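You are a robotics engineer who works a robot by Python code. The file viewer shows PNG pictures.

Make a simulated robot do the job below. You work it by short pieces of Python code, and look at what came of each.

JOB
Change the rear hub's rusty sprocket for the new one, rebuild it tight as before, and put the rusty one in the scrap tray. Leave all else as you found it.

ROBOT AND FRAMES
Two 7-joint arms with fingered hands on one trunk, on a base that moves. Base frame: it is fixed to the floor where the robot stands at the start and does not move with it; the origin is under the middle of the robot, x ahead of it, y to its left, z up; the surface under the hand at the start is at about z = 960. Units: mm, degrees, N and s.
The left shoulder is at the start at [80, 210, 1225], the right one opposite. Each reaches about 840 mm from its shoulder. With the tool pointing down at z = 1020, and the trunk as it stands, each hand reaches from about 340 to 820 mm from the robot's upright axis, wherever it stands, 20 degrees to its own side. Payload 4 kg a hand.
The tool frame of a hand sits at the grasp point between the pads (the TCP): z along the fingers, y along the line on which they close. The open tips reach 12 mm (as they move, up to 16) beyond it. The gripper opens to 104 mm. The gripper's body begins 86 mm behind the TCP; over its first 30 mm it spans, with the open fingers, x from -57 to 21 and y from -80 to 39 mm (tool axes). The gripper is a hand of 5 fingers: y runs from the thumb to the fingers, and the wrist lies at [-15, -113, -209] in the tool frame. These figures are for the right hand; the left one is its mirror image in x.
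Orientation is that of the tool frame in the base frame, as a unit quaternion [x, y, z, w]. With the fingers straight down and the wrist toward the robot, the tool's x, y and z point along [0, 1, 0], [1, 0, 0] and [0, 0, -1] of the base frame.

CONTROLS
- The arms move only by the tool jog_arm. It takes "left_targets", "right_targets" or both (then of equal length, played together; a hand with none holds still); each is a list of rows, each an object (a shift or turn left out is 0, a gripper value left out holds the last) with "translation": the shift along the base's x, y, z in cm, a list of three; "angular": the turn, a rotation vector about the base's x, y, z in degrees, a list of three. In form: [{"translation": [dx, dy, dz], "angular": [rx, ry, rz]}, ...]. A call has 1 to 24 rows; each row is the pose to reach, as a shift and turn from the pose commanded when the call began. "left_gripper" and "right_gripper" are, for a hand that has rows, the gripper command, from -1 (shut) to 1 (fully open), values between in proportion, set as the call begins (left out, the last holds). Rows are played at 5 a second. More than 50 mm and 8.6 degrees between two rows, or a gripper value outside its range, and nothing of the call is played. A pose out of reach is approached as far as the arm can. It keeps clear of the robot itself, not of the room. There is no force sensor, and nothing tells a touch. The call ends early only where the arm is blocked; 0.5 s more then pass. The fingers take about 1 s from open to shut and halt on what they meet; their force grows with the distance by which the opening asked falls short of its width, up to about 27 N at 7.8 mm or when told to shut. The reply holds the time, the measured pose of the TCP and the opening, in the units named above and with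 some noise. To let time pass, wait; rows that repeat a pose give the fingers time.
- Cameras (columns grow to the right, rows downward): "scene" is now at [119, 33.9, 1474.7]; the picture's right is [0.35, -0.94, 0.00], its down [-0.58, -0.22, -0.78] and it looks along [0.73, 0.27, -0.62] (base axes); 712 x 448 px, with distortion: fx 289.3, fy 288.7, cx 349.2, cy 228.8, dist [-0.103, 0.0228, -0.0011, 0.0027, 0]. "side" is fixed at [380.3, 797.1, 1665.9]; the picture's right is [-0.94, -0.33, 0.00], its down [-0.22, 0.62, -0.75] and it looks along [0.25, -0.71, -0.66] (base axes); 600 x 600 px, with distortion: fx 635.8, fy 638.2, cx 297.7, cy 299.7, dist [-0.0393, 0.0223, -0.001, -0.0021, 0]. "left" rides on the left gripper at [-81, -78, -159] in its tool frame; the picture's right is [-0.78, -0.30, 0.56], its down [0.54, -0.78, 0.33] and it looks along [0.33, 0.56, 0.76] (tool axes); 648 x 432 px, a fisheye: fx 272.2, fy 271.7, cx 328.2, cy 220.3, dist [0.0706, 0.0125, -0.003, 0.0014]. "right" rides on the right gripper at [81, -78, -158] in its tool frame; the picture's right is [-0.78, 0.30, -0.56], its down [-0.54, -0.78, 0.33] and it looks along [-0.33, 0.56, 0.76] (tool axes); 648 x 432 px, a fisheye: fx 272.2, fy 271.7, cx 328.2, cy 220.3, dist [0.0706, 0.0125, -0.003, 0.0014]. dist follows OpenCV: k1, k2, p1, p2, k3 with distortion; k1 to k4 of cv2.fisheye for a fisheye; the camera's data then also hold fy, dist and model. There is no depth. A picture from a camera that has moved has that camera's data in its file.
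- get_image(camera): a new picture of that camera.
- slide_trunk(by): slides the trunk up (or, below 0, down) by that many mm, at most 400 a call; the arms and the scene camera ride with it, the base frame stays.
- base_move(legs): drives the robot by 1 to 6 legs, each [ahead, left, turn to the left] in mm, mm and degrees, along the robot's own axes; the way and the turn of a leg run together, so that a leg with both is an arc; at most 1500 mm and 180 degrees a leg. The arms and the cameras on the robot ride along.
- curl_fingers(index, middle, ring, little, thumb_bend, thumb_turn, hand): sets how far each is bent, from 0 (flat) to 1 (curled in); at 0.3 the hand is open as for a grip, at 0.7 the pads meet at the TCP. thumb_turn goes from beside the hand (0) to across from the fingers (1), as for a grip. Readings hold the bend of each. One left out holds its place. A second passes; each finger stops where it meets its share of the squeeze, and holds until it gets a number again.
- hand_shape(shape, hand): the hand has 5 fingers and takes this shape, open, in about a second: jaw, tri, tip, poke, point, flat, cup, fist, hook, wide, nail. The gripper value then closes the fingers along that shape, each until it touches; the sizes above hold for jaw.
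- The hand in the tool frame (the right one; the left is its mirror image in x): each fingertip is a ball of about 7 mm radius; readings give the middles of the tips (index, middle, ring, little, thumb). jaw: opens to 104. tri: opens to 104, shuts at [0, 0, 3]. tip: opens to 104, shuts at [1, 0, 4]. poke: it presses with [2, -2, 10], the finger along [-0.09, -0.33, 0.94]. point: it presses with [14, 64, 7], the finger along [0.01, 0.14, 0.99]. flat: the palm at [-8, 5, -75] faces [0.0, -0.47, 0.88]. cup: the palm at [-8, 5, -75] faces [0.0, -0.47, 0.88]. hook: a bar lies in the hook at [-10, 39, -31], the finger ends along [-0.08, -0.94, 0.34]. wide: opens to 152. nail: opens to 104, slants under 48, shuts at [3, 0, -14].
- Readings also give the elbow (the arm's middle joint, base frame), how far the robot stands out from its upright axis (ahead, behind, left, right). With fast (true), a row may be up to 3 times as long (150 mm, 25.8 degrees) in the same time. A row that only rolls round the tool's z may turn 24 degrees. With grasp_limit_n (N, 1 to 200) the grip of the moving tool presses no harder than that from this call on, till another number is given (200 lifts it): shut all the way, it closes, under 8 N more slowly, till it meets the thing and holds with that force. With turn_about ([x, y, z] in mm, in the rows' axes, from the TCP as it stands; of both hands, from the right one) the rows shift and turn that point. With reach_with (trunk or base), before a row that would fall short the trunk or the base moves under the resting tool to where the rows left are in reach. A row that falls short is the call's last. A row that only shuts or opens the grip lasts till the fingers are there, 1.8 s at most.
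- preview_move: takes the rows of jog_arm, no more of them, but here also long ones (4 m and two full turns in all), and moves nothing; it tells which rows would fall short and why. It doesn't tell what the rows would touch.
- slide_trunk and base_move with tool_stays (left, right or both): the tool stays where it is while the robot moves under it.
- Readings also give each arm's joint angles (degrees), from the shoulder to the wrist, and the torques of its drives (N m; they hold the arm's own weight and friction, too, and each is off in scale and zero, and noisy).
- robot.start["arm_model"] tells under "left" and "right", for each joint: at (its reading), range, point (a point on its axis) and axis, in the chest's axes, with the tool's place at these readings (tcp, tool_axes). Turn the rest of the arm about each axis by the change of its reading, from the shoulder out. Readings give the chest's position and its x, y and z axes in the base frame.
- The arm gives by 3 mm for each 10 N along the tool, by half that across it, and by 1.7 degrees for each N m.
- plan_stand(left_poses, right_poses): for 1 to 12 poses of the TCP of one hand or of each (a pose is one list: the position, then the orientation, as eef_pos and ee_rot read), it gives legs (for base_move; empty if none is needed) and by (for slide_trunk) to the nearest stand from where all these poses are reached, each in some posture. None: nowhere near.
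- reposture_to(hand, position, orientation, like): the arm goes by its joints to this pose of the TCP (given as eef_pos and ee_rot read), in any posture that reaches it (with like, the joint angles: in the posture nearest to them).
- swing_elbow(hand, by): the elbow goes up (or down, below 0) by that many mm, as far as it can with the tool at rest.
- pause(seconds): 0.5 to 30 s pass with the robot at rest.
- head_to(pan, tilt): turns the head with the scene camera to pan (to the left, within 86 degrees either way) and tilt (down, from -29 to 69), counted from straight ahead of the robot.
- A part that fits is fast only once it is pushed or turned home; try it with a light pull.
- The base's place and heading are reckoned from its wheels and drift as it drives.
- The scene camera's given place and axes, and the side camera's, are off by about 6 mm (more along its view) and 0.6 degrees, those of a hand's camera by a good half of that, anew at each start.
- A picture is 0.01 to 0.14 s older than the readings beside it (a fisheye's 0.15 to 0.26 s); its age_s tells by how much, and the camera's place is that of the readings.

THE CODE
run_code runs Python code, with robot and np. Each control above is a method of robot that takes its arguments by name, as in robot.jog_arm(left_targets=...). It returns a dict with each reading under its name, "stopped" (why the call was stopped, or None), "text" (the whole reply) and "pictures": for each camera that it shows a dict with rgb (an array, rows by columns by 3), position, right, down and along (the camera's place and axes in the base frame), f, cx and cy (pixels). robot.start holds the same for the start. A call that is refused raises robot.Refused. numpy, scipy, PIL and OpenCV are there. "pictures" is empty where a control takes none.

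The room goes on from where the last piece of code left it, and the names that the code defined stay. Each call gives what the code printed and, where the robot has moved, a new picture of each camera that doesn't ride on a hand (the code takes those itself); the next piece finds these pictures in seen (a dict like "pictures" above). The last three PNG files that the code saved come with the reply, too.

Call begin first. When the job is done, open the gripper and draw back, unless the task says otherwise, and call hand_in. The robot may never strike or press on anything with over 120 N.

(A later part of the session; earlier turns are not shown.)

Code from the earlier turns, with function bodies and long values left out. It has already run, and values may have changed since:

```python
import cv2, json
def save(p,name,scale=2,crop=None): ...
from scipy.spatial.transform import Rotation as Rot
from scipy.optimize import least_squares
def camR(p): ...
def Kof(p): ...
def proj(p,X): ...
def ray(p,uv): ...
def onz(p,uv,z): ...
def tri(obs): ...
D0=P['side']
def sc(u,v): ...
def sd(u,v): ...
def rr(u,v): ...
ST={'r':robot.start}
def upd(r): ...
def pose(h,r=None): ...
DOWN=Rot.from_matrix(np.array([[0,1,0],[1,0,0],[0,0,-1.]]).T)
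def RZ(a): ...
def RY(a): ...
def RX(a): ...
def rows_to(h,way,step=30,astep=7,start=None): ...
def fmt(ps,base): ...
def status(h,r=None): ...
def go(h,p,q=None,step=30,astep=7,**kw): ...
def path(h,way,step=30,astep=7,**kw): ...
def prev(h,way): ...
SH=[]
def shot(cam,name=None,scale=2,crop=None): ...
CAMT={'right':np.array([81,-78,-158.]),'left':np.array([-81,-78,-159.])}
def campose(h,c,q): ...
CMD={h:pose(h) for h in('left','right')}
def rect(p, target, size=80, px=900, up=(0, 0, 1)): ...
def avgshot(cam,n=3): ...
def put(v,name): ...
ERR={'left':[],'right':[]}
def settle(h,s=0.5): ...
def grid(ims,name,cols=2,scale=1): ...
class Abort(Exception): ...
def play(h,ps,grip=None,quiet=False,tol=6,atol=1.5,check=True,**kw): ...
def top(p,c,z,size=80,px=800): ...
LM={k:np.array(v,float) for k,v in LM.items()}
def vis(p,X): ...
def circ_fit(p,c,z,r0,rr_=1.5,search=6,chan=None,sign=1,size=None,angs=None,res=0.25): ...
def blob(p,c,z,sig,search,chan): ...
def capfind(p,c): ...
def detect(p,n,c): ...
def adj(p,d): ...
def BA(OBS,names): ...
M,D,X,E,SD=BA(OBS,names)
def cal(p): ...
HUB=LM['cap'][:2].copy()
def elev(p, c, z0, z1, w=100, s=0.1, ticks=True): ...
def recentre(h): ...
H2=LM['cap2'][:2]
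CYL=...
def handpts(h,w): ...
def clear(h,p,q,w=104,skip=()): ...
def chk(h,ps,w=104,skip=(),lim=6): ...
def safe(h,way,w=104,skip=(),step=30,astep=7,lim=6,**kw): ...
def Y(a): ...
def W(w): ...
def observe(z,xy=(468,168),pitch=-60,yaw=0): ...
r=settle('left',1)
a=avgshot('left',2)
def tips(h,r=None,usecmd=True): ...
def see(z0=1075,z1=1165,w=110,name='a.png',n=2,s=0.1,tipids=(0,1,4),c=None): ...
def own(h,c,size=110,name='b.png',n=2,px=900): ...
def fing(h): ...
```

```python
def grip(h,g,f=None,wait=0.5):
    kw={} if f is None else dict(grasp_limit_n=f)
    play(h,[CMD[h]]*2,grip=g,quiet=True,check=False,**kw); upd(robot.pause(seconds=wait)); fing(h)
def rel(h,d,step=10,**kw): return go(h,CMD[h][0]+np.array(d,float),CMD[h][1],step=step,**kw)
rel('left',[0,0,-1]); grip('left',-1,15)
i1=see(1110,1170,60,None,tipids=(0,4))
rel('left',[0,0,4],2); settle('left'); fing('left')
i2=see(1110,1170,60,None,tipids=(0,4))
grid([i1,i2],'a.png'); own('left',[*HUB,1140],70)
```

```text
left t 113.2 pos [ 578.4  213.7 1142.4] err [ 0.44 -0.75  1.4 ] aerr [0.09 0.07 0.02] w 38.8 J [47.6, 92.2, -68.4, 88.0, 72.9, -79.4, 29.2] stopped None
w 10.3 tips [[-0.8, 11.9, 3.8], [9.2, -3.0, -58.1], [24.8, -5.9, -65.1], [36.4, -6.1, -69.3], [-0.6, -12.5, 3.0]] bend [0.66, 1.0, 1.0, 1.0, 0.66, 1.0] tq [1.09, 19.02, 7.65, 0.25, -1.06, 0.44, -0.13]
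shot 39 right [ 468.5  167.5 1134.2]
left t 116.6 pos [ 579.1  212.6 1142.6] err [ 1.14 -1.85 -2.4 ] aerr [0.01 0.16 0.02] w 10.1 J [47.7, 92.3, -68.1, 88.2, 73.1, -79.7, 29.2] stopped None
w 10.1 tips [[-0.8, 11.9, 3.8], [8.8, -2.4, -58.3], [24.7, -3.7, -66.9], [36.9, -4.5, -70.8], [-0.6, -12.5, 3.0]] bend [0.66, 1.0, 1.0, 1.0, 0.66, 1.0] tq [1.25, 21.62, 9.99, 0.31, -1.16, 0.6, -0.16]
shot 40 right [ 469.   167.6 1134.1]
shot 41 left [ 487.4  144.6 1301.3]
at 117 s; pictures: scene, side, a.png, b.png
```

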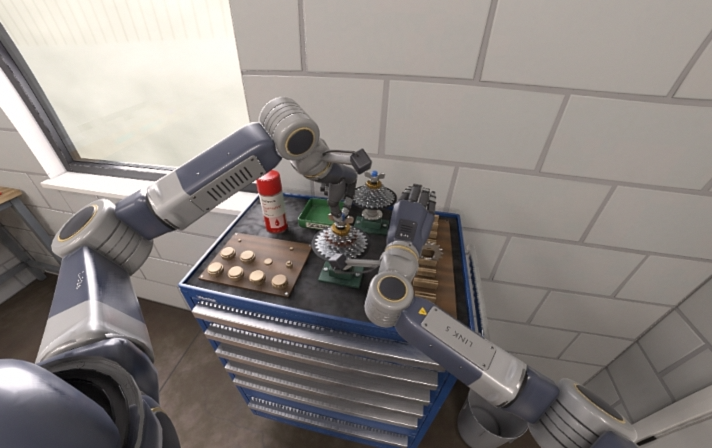

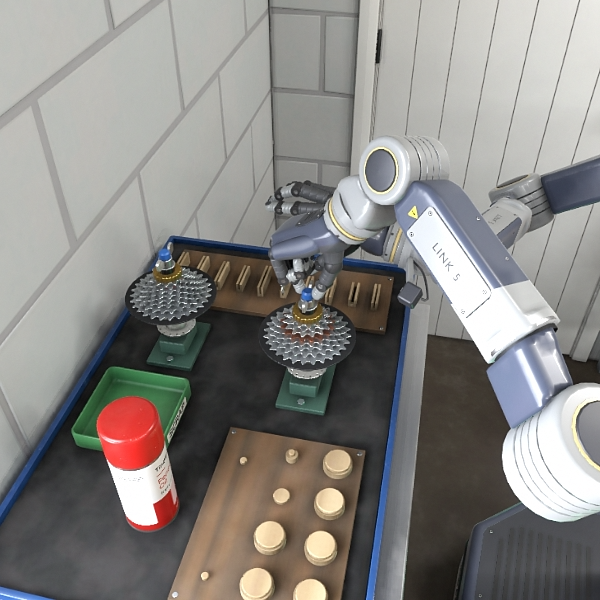

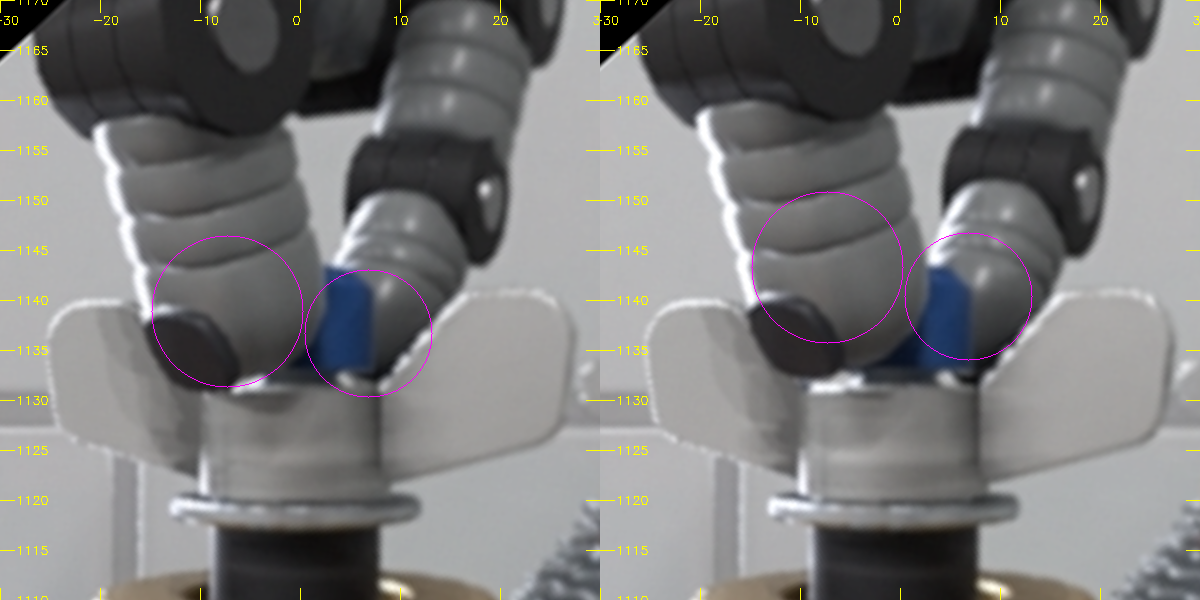

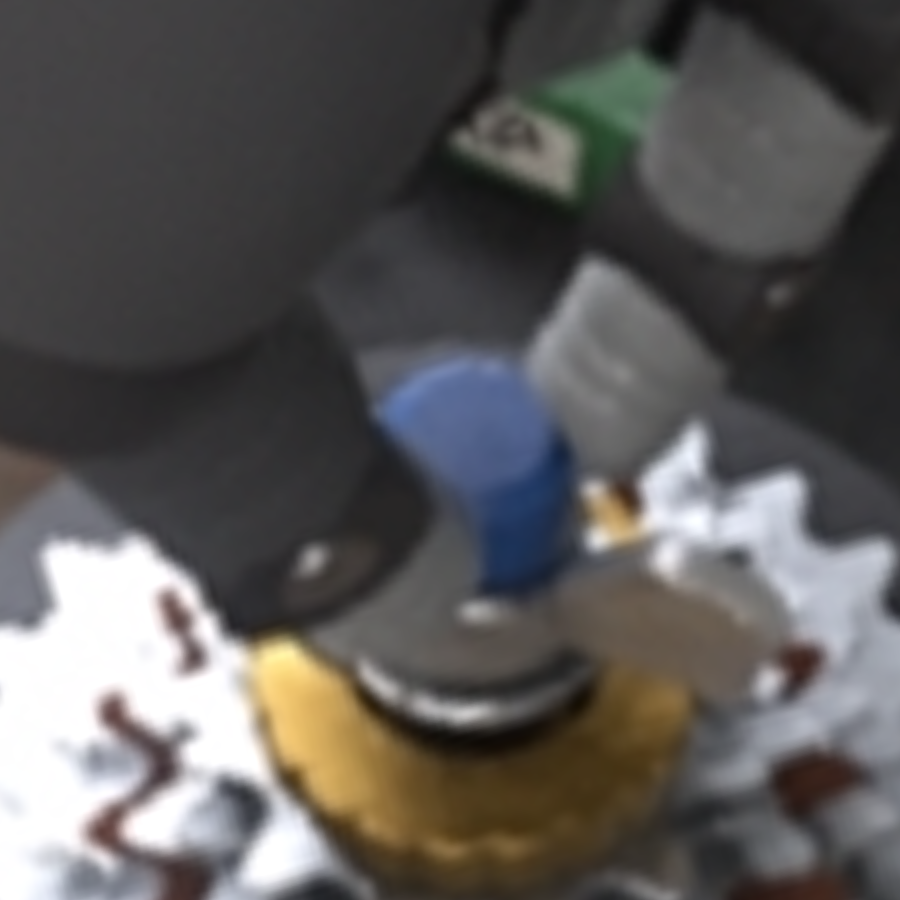

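```python
ims=[]
for k in range(2):
    rel('left',[0,0,1.5],1); upd(robot.pause(seconds=0.5)); fing('left')
    ims.append(see(1110,1170,60,None,tipids=(0,4)))
grid(ims,'a.png')
```

```text
left t 118.0 pos [ 578.   211.4 1146.7] err [ 0.04 -3.05  0.2 ] aerr [0.   0.   0.02] w 10.1 J [47.7, 92.6, -67.7, 88.0, 73.4, -79.9, 29.1] stopped None
w 10.1 tips [[-0.8, 11.9, 3.8], [8.8, -2.4, -58.3], [24.7, -3.7, -66.9], [36.9, -4.5, -70.8], [-1.3, -11.1, 1.4]] bend [0.66, 1.0, 1.0, 1.0, 0.66, 1.0] tq [0.79, 19.18, 7.23, -0.33, -0.8, 0.39, -0.1]
shot 42 right [ 468.4  167.8 1134. ]
left t 119.3 pos [ 578.7  213.3 1149.1] err [ 0.74 -1.15  1.1 ] aerr [0.   0.   0.02] w 8.7 J [47.7, 92.8, -67.4, 87.8, 73.6, -80.2, 28.9] stopped None
w 8.1 tips [[-3.5, 8.6, 2.9], [8.8, -3.4, -58.8], [24.7, -3.7, -66.9], [36.9, -4.5, -70.8], [0.4, -3.3, -0.3]] bend [0.7, 1.0, 1.0, 1.0, 0.68, 1.0] tq [0.14, 17.73, 6.36, 0.7, -0.12, 0.38, -0.04]
shot 43 right [ 468.5  168.  1134. ]
at 120 s; pictures: scene, side, a.png
```

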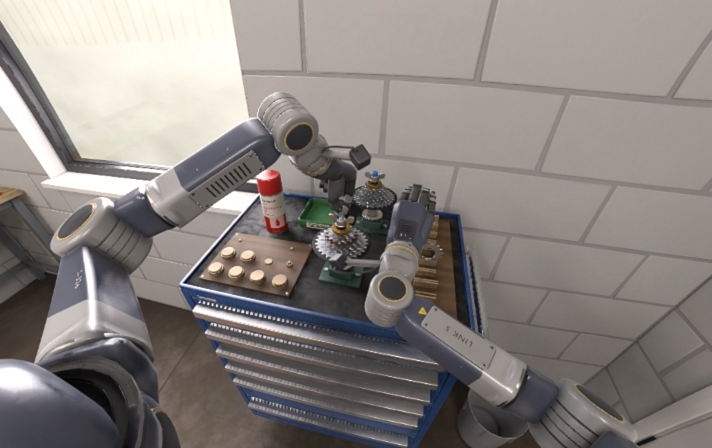

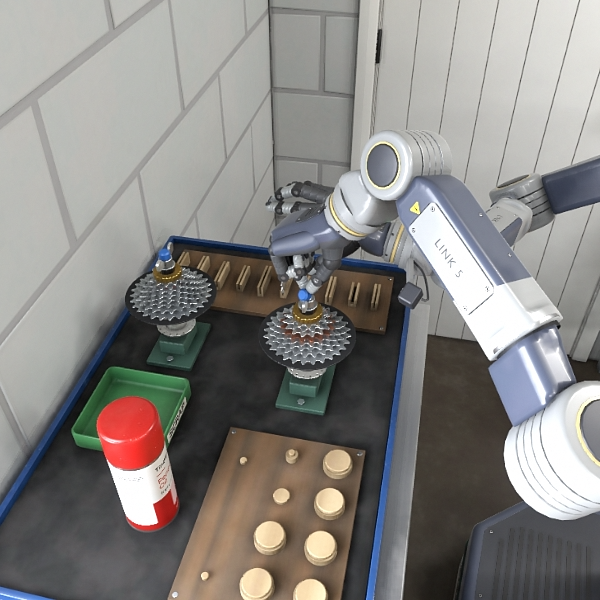

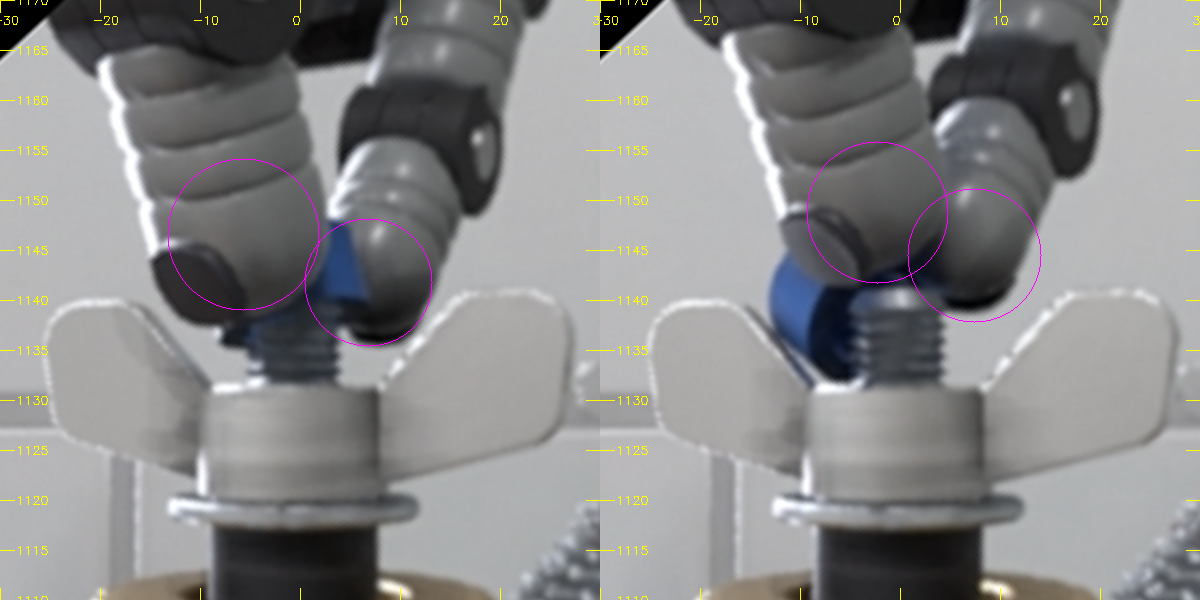

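```python
a=own('left',[*HUB,1140],70,None,px=600); b=own('right',[*HUB,1140],70,None,px=600)
c=rect(shot('side'),[*HUB,1140],90,600); d=rect(shot('scene'),[*HUB,1140],120,600)
grid([a,b,c,d],'a.png'); upd(robot.pause(seconds=0.5)); fing('left')
```

```text
shot 44 left [ 485.9  147.  1308.3]
shot 45 right [ 468.5  168.  1134. ]
shot 46 side [ 380.3  797.1 1665.9]
shot 47 scene [ 119.6   33.2 1487.9]
w 8.1 tips [[-3.5, 8.6, 2.9], [8.8, -3.4, -58.8], [24.7, -3.7, -66.9], [36.9, -4.5, -70.8], [0.4, -3.3, -0.3]] bend [0.7, 1.0, 1.0, 1.0, 0.68, 1.0] tq [0.2, 17.45, 6.28, 1.07, -0.08, 0.37, -0.05]
at 120 s; pictures: scene, side, a.png
```

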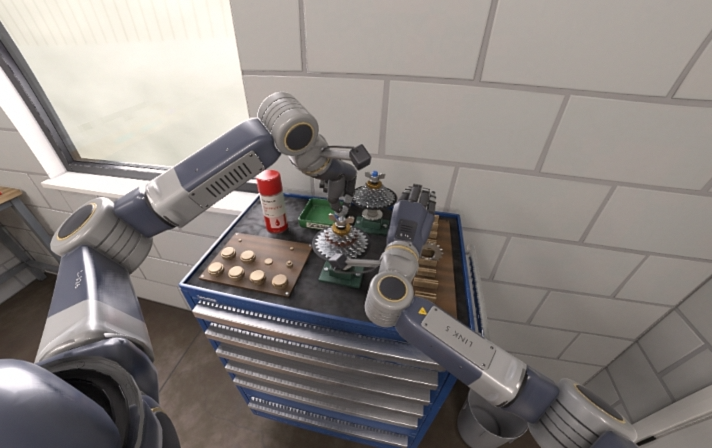

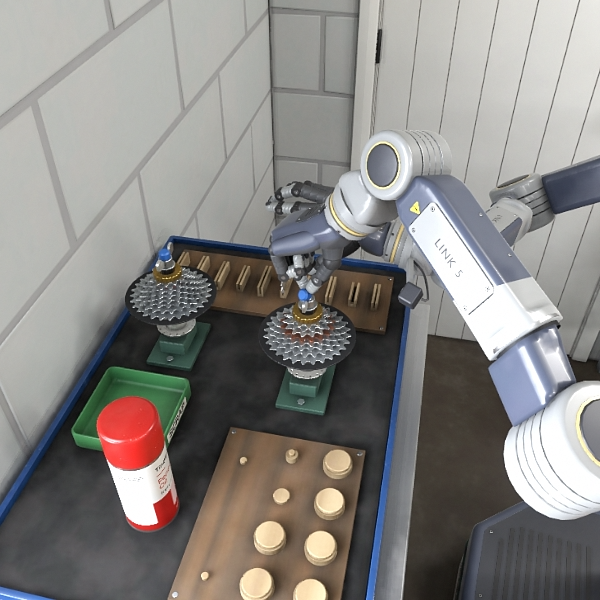

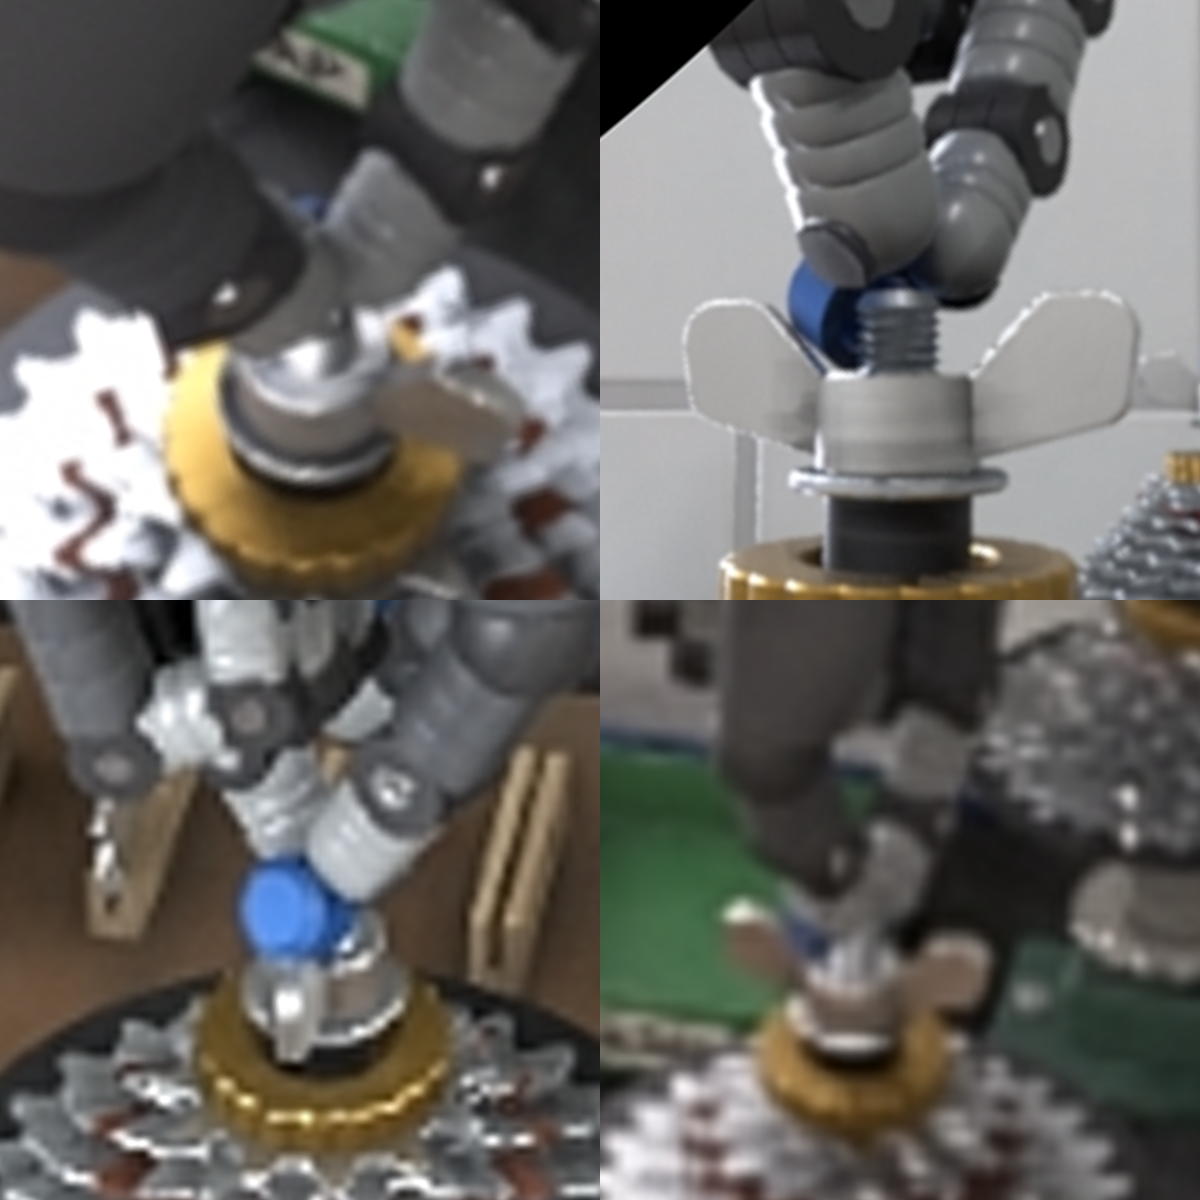

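```python
# calibrate the side camera on the landmarks
def pnp(p,obs,prior=(6,.6)):
    def res(d):
        q=adj(p,d); return np.r_[((proj(q,[o[0] for o in obs])-np.array([o[1] for o in obs]))/.3).ravel(),d[:3]/prior[0],d[3:]/prior[1]]
    o=least_squares(res,np.zeros(6),loss='soft_l1'); return o.x,np.abs(o.fun[:-6]).mean()*.3
ob=[(LM['cap'],sd(742,221)),(LM['cap2'],sd(313,104)),(LM['A'],sd(833,722)),(LM['B'],sd(809,840)),(LM['C'],sd(782,970)),(LM['E'],sd(629,944)),(LM['F'],sd(590,1090)),(LM['mid'],sd(664,825)),(LM['r1'],sd(990,177)),(LM['b2'],sd(520,635)),(LM['b1'],sd(898,702))]
M['side'],e=pnp(D0,ob); print(M['side'],e)
q=adj(D0,M['side'])
ob=[(LM[n],detect(q,n,LM[n])) for n in ['cap','cap2','A','B','C','E','F','mid','sm1','sm2','r1','b1','b2']]
M['side'],e=pnp(D0,ob); print(M['side'],e)
def drawcyl(v,c,ax,r_,h0,h1,col=(255,255,0)):
    ax=np.array(ax,float); ax/=np.linalg.norm(ax); e1=np.cross(ax,[1,0.1,0]); e1/=np.linalg.norm(e1); e2=np.cross(ax,e1); a=np.linspace(0,2*np.pi,60)
    for h in {h0,h1}:
        uv=proj(v,np.array(c)+ax*h+r_*(np.cos(a)[:,None]*e1+np.sin(a)[:,None]*e2)); cv2.polylines(v['rgb'],[np.round(uv*8).astype(np.int32)],False,col,1,cv2.LINE_AA,3)
def showcap(c,ax):
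    vs=[rect(cal(SH[i]),[*HUB,1140],50,600) for i in(45,46,44)]
    for v in vs: drawcyl(v,c,ax,7.75,-5.4,3.6); drawcyl(v,c,ax,5.8,5.4,5.4); drawcyl(v,[*HUB,1140.5],[0,0,1],4.75,0,0,(255,0,0))
    grid(vs,'a.png')
showcap([HUB[0]+4,HUB[1]+8,1140],[.3,.75,.6])
```

```text
[-3.55  3.67 -1.55  0.17 -0.01  0.03] 0.31319517591236173
[-3.33  3.14 -2.37  0.14 -0.03 -0.02] 0.2020889993510567
at 120 s; pictures: a.png
```

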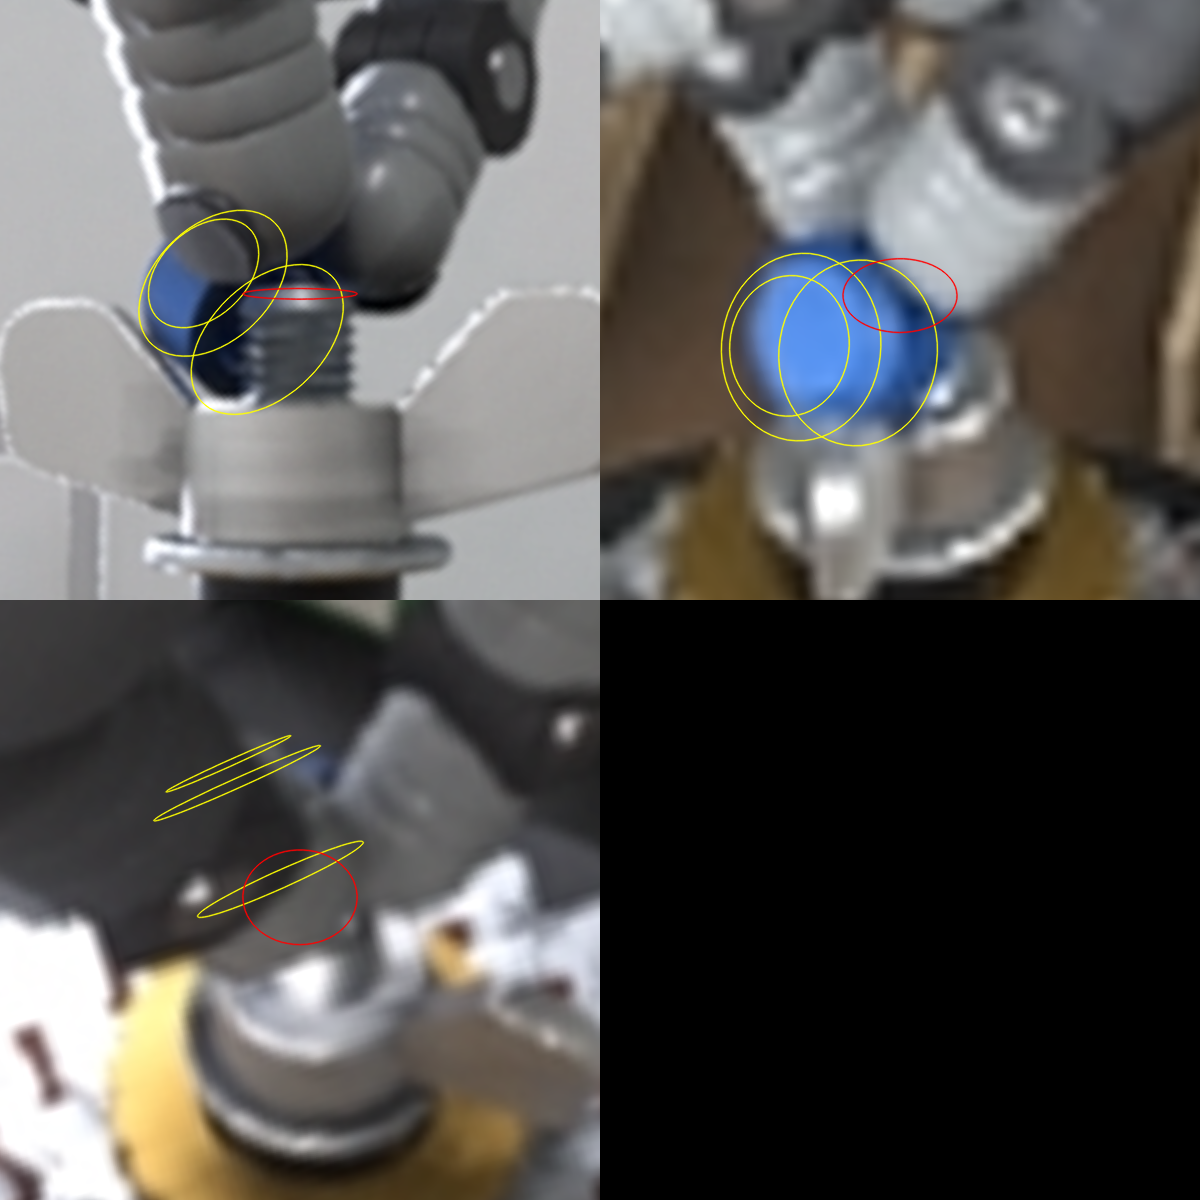

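```python
rel('left',[0,0,3],0.5); upd(robot.pause(seconds=0.5))
i1=see(1110,1170,60,None,tipids=(0,4))
rel('left',[0,0,15],2); upd(robot.pause(seconds=0.5))
i2=see(1110,1170,60,None,tipids=(0,4)); grid([i1,i2],'a.png')
```

```text
left t 121.9 pos [ 578.1  213.7 1151.5] err [ 0.14 -0.75  0.5 ] aerr [0.09 0.07 0.02] w 7.8 J [47.5, 93.1, -67.2, 87.5, 73.7, -80.5, 28.8] stopped None
shot 48 right [ 468.4  168.  1134.1]
left t 124.2 pos [ 577.6  214.3 1165.2] err [-0.36 -0.15 -0.8 ] aerr [0.01 0.16 0.02] w 7.8 J [46.9, 94.5, -65.8, 86.3, 74.9, -81.9, 28.2] stopped None
shot 49 right [ 468.3  167.8 1134. ]
at 125 s; pictures: scene, side, a.png
```

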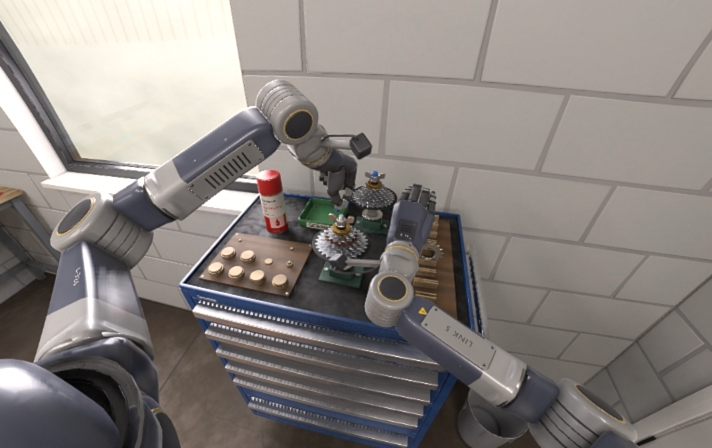

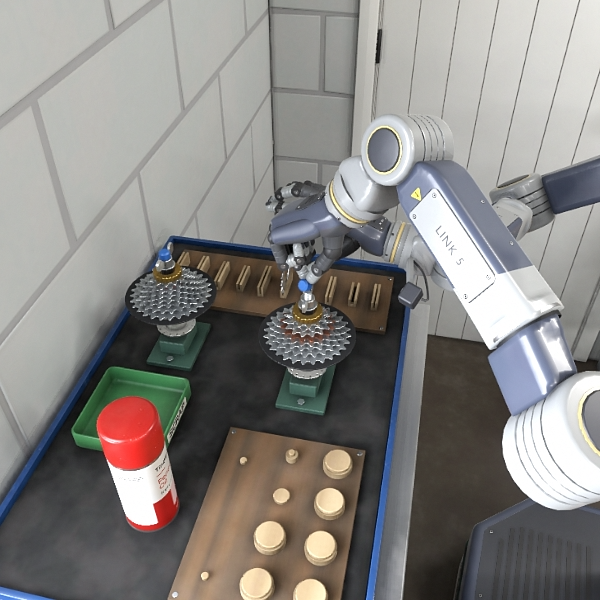

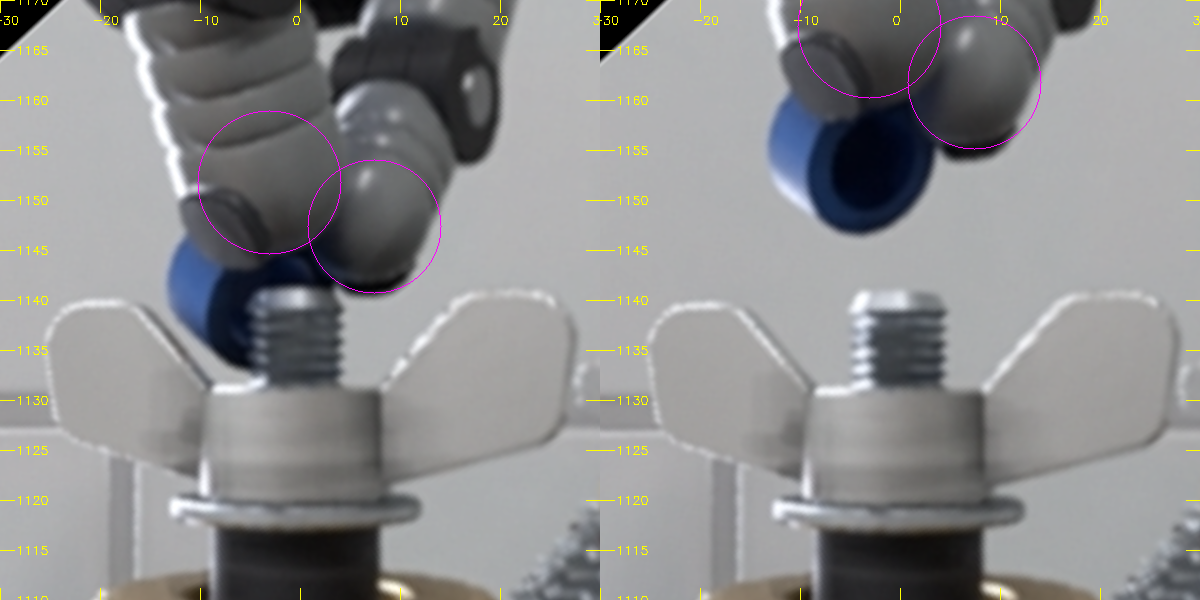

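```python
ps=shot('side'); pr=cal(SH[49]); ps=cal(ps)
C0=np.array([HUB[0]+4,HUB[1]+7,1154])
v1=rect(pr,C0,40,600); v2=rect(ps,C0,40,600)
grid([v1,v2],'a.png')
```

```text
shot 50 side [ 380.3  797.1 1665.9]
at 125 s; pictures: a.png
```

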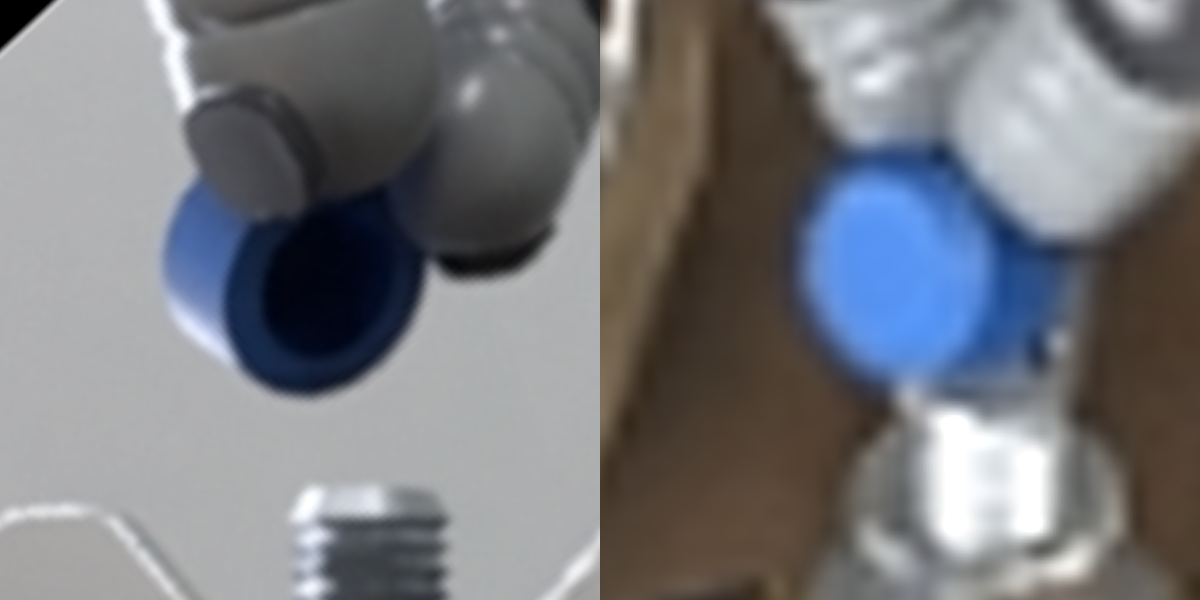

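```python
def circpts(c,ax,r_,h,n=240):
    ax=np.array(ax,float); ax/=np.linalg.norm(ax); e1=np.cross(ax,[1,0.1,0.01]); e1/=np.linalg.norm(e1); e2=np.cross(ax,e1); a=np.linspace(0,2*np.pi,n)
    return np.array(c)+ax*h+r_*(np.cos(a)[:,None]*e1+np.sin(a)[:,None]*e2)
def dist_curve(uv,pts):
    pts=np.array(pts,float); a=uv[:-1];b=uv[1:];d=b-a
    t=np.clip(((pts[:,None]-a)*d).sum(2)/((d*d).sum(1)+1e-12),0,1); e=pts[:,None]-(a+t[...,None]*d); return np.linalg.norm(e,axis=2).min(1)
def axv(b,e): b,e=np.radians([b,e]); return np.array([np.cos(b)*np.cos(e),np.sin(b)*np.cos(e),np.sin(e)])
def res(x):
    ax=axv(*x[3:5])
    return np.r_[dist_curve(proj(v1,circpts(x[:3],ax,7.75,-5.4)),[(228,300),(245,365),(305,394),(375,368),(415,305),(421,265),(250,228)]),
      dist_curve(proj(v1,circpts(x[:3],ax,7.75,3.6)),[(165,260),(175,215),(200,183),(172,305)]),
      0.5*dist_curve(proj(v2,circpts(x[:3],ax,5.8,5.4)),[(208,260),(280,175),(350,270),(290,365)])]
o=least_squares(res,[*C0,55,18]); print(o.x,np.abs(o.fun).mean())
capc=o.x[:3]; capax=axv(*o.x[3:5])
for v in(v1,v2): drawcyl(v,capc,capax,7.75,-5.4,3.6); drawcyl(v,capc,capax,5.8,5.4,5.4)
grid([v1,v2],'a.png')
p,q=CMD['left']; capT=q.inv().apply(capc-p); axT=q.inv().apply(capax); print(capT,axT)
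k=np.cross(capax,[0,0,1]); k/=np.linalg.norm(k)
for ang in(30,40,45):
  for yaw in(-30,-60):
    q2=RZ(yaw)*Rot.from_rotvec(np.radians(ang)*k)*q
    cp=circpts(capT,axT,7.75,-5.4); low=q2.apply(cp)[:,2].min()
    Hp=handpts('left',10); Z=q2.apply(Hp[:,:3])[:,2]-Hp[:,3]-low
    print(ang,yaw,'tilt',np.degrees(np.arccos(q2.apply(axT)[2])),'low',low,'tips',q2.apply(np.array(ST['r']['left_fingertips']))[:,2]-7-low,'body',np.sort(Z)[:6],'cam',q2.apply(CAMT['left'])-[0,0,low])
```

```text
[ 580.36  221.41 1156.7    64.49   30.49] 4.28776052779886
[7.27 1.15 9.3 ] [ 0.83  0.23 -0.51]
30 -30 tilt 29.51060668550004 low -12.91483471992588 tips [ 2.87 60.62 75.26 84.41  5.07] body [ 0.59  1.71  4.92  9.26 14.3  15.23] cam [-166.42  -49.43  101.16]
30 -60 tilt 29.510606685500054 low -12.914834719925878 tips [ 2.87 60.62 75.26 84.41  5.07] body [ 0.59  1.71  4.92  9.26 14.3  15.23] cam [-168.84   40.41  101.16]
40 -30 tilt 19.510606685500093 low -10.101456030096818 tips [ 0.19 53.01 69.01 79.42  2.05] body [-2.71 -1.26  2.87  8.44  8.48  9.97] cam [-176.98  -56.68   68.33]
40 -60 tilt 19.510606685500036 low -10.101456030096823 tips [ 0.19 53.01 69.01 79.42  2.05] body [-2.71 -1.26  2.87  8.44  8.48  9.97] cam [-181.61   39.4    68.33]
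45 -30 tilt 14.510606685500086 low -8.573929259609576 tips [-1.24 48.5  65.01 75.93  0.43] body [-4.41 -2.82  1.72  5.36  7.09  7.85] cam [-180.61  -59.17   51.06]
45 -60 tilt 14.510606685500061 low -8.573929259609576 tips [-1.24 48.5  65.01 75.93  0.43] body [-4.41 -2.82  1.72  5.36  7.09  7.85] cam [-186.     39.06   51.06]
at 125 s; pictures: a.png
```

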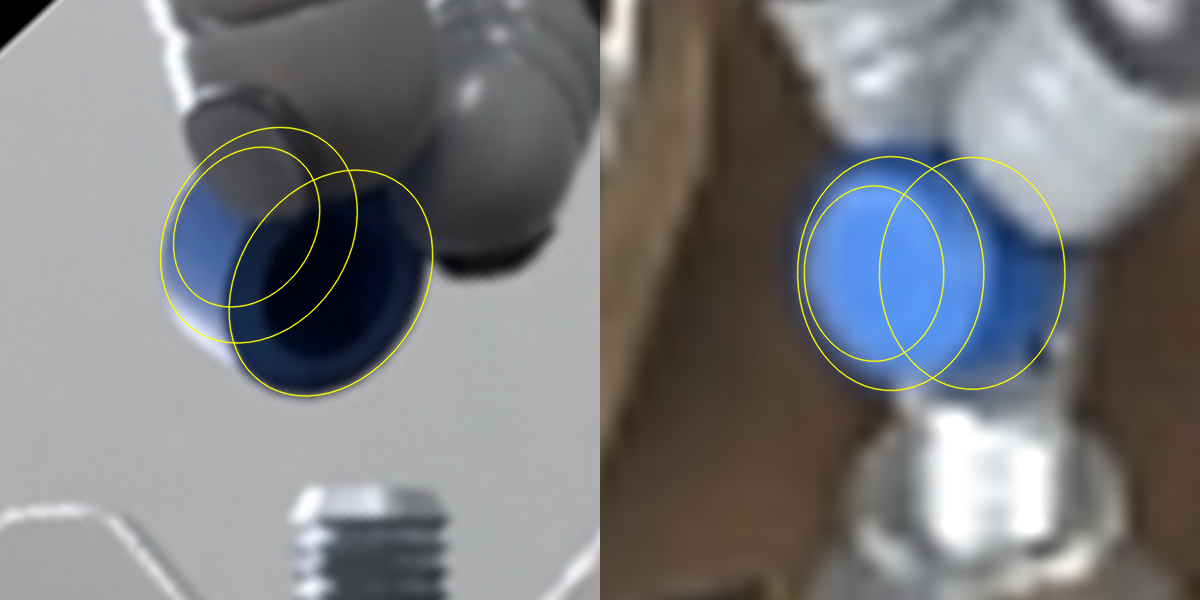

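```python
BZ=968.5
for n in 'ABCDEF': CYL['peg'+n]=(*LM[n][:2],19,984.5)
CYL['pegmid']=(*LM['mid'][:2],10,974.5); LM['step']=np.array([553.4,345.3,984.]); CYL['pegstep']=(*LM['step'][:2],8,984.5)
q2=RZ(-30)*Rot.from_rotvec(np.radians(35)*k)*q
low=q2.apply(circpts(capT,axT,7.75,-5.4))[:,2].min()
spot=np.array([598,428]); pdown=np.r_[spot-q2.apply(capT)[:2],BZ-low]
print(pdown,clear('left',pdown,q2,10))
safe('left',[([585,250,1175],RZ(-10)*q),([595,340,1165],RZ(-30)*q),([595,400,1080],RZ(-30)*q),([597,420,1030],RZ(-30)*q)],w=10,step=14,astep=4,skip=['hub2'])
fing('left'); put(rect(cal(shot('side')),CMD['left'][0],120),'a.png')
```

```text
[589.14 420.9  980.05] {'can': np.float64(37.29884694747747), 'far0': np.float64(184.40971376818555), 'far1': np.float64(204.40971376818555), 'far2': np.float64(220.40971376818555), 'hub0': np.float64(68.40930078300428), 'hub1': np.float64(88.40930078300428), 'hub2': np.float64(108.40930078300428), 'new': np.float64(302.02888896456113), 'pegA': np.float64(64.64657756411624), 'pegB': np.float64(39.1529520406118), 'pegC': np.float64(35.94241181711005), 'pegD': np.float64(70.76095349384703), 'pegE': np.float64(15.037004947205265), 'pegF': np.float64(56.42207298033506), 'pegmid': np.float64(17.676229293445658), 'pegstep': np.float64(37.50887854365715), 'wall': np.float64(222.2970520433139)}
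left t 129.7 pos [ 597.   418.3 1030.7] err [ 0.  -1.7  0.7] aerr [-0.1  -0.05  0.05] w 0.0 J [55.8, 77.5, -60.6, 51.1, 89.8, -79.9, -50.7] stopped None
w 0.0 tips [[-1.8, 4.0, 3.4], [8.6, -1.7, -59.2], [24.6, -5.2, -65.8], [36.8, -5.8, -70.7], [1.9, -3.5, 3.3]] bend [0.7, 1.0, 1.0, 1.0, 0.7, 1.0] tq [-0.01, 23.75, 5.94, 4.89, 0.8, 0.66, 0.07]
shot 51 side [ 380.3  797.1 1665.9]
at 130 s; pictures: scene, side, a.png
```

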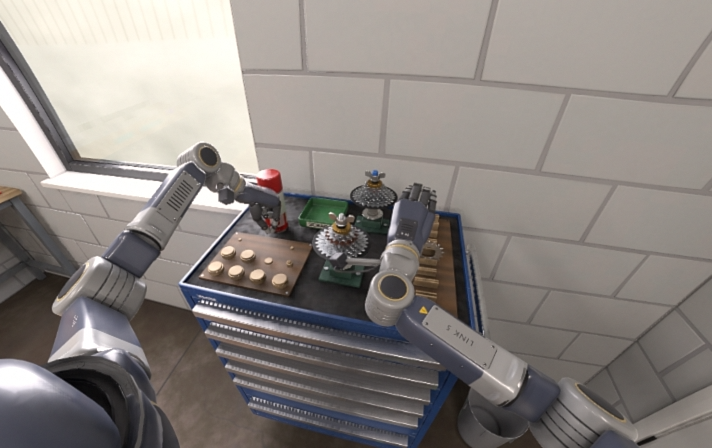

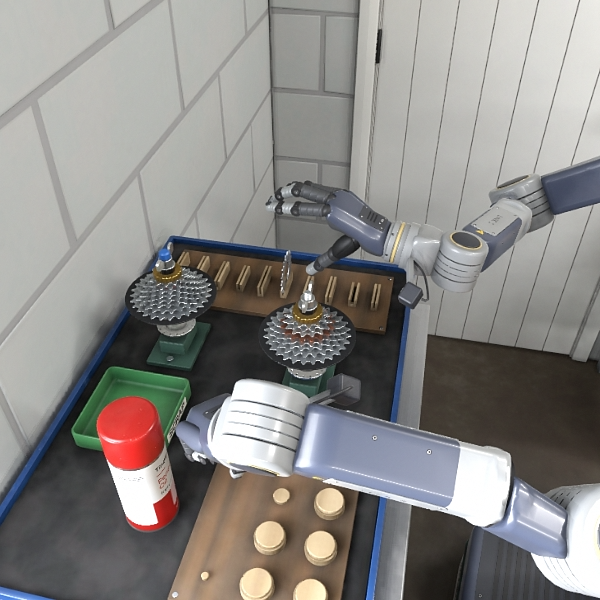

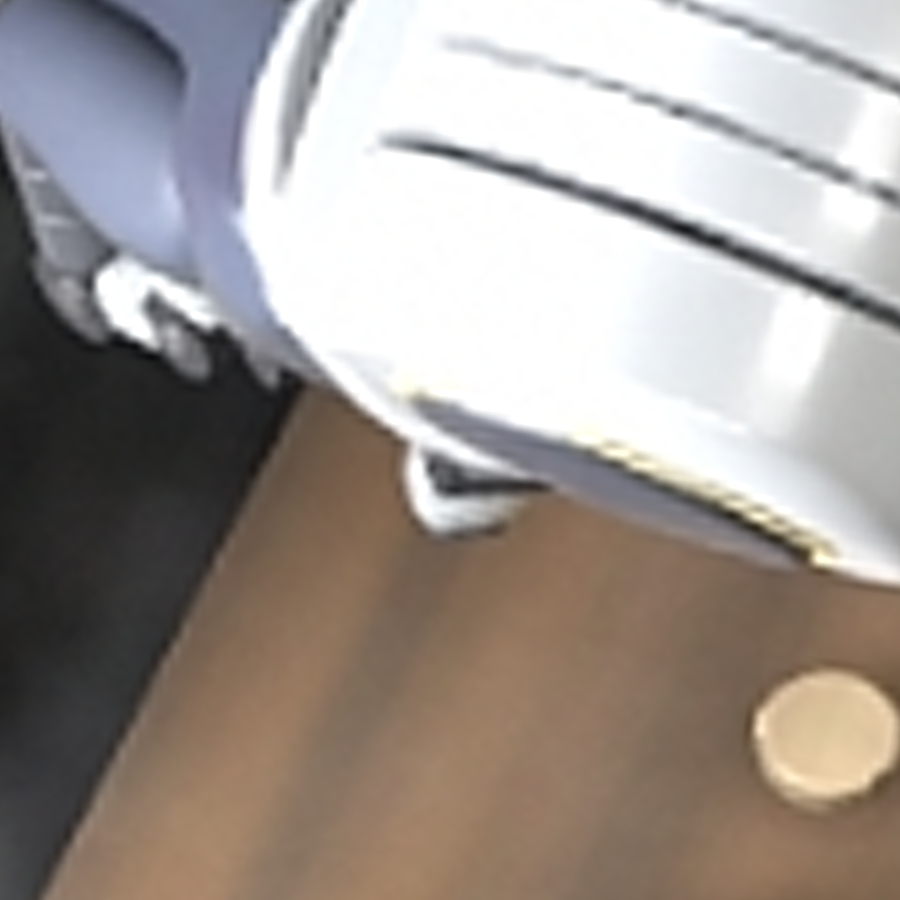

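```python
shot('left','a.png'); shot('right','b.png'); shot('scene','c.png',4,(170,140,500,350))
```

```text
shot 52 left [ 484.8  406.8 1190.2]
shot 53 right [ 468.2  167.7 1134.1]
shot 54 scene [ 119.4   34.  1485.4]
at 130 s; pictures: a.png, b.png, c.png
```

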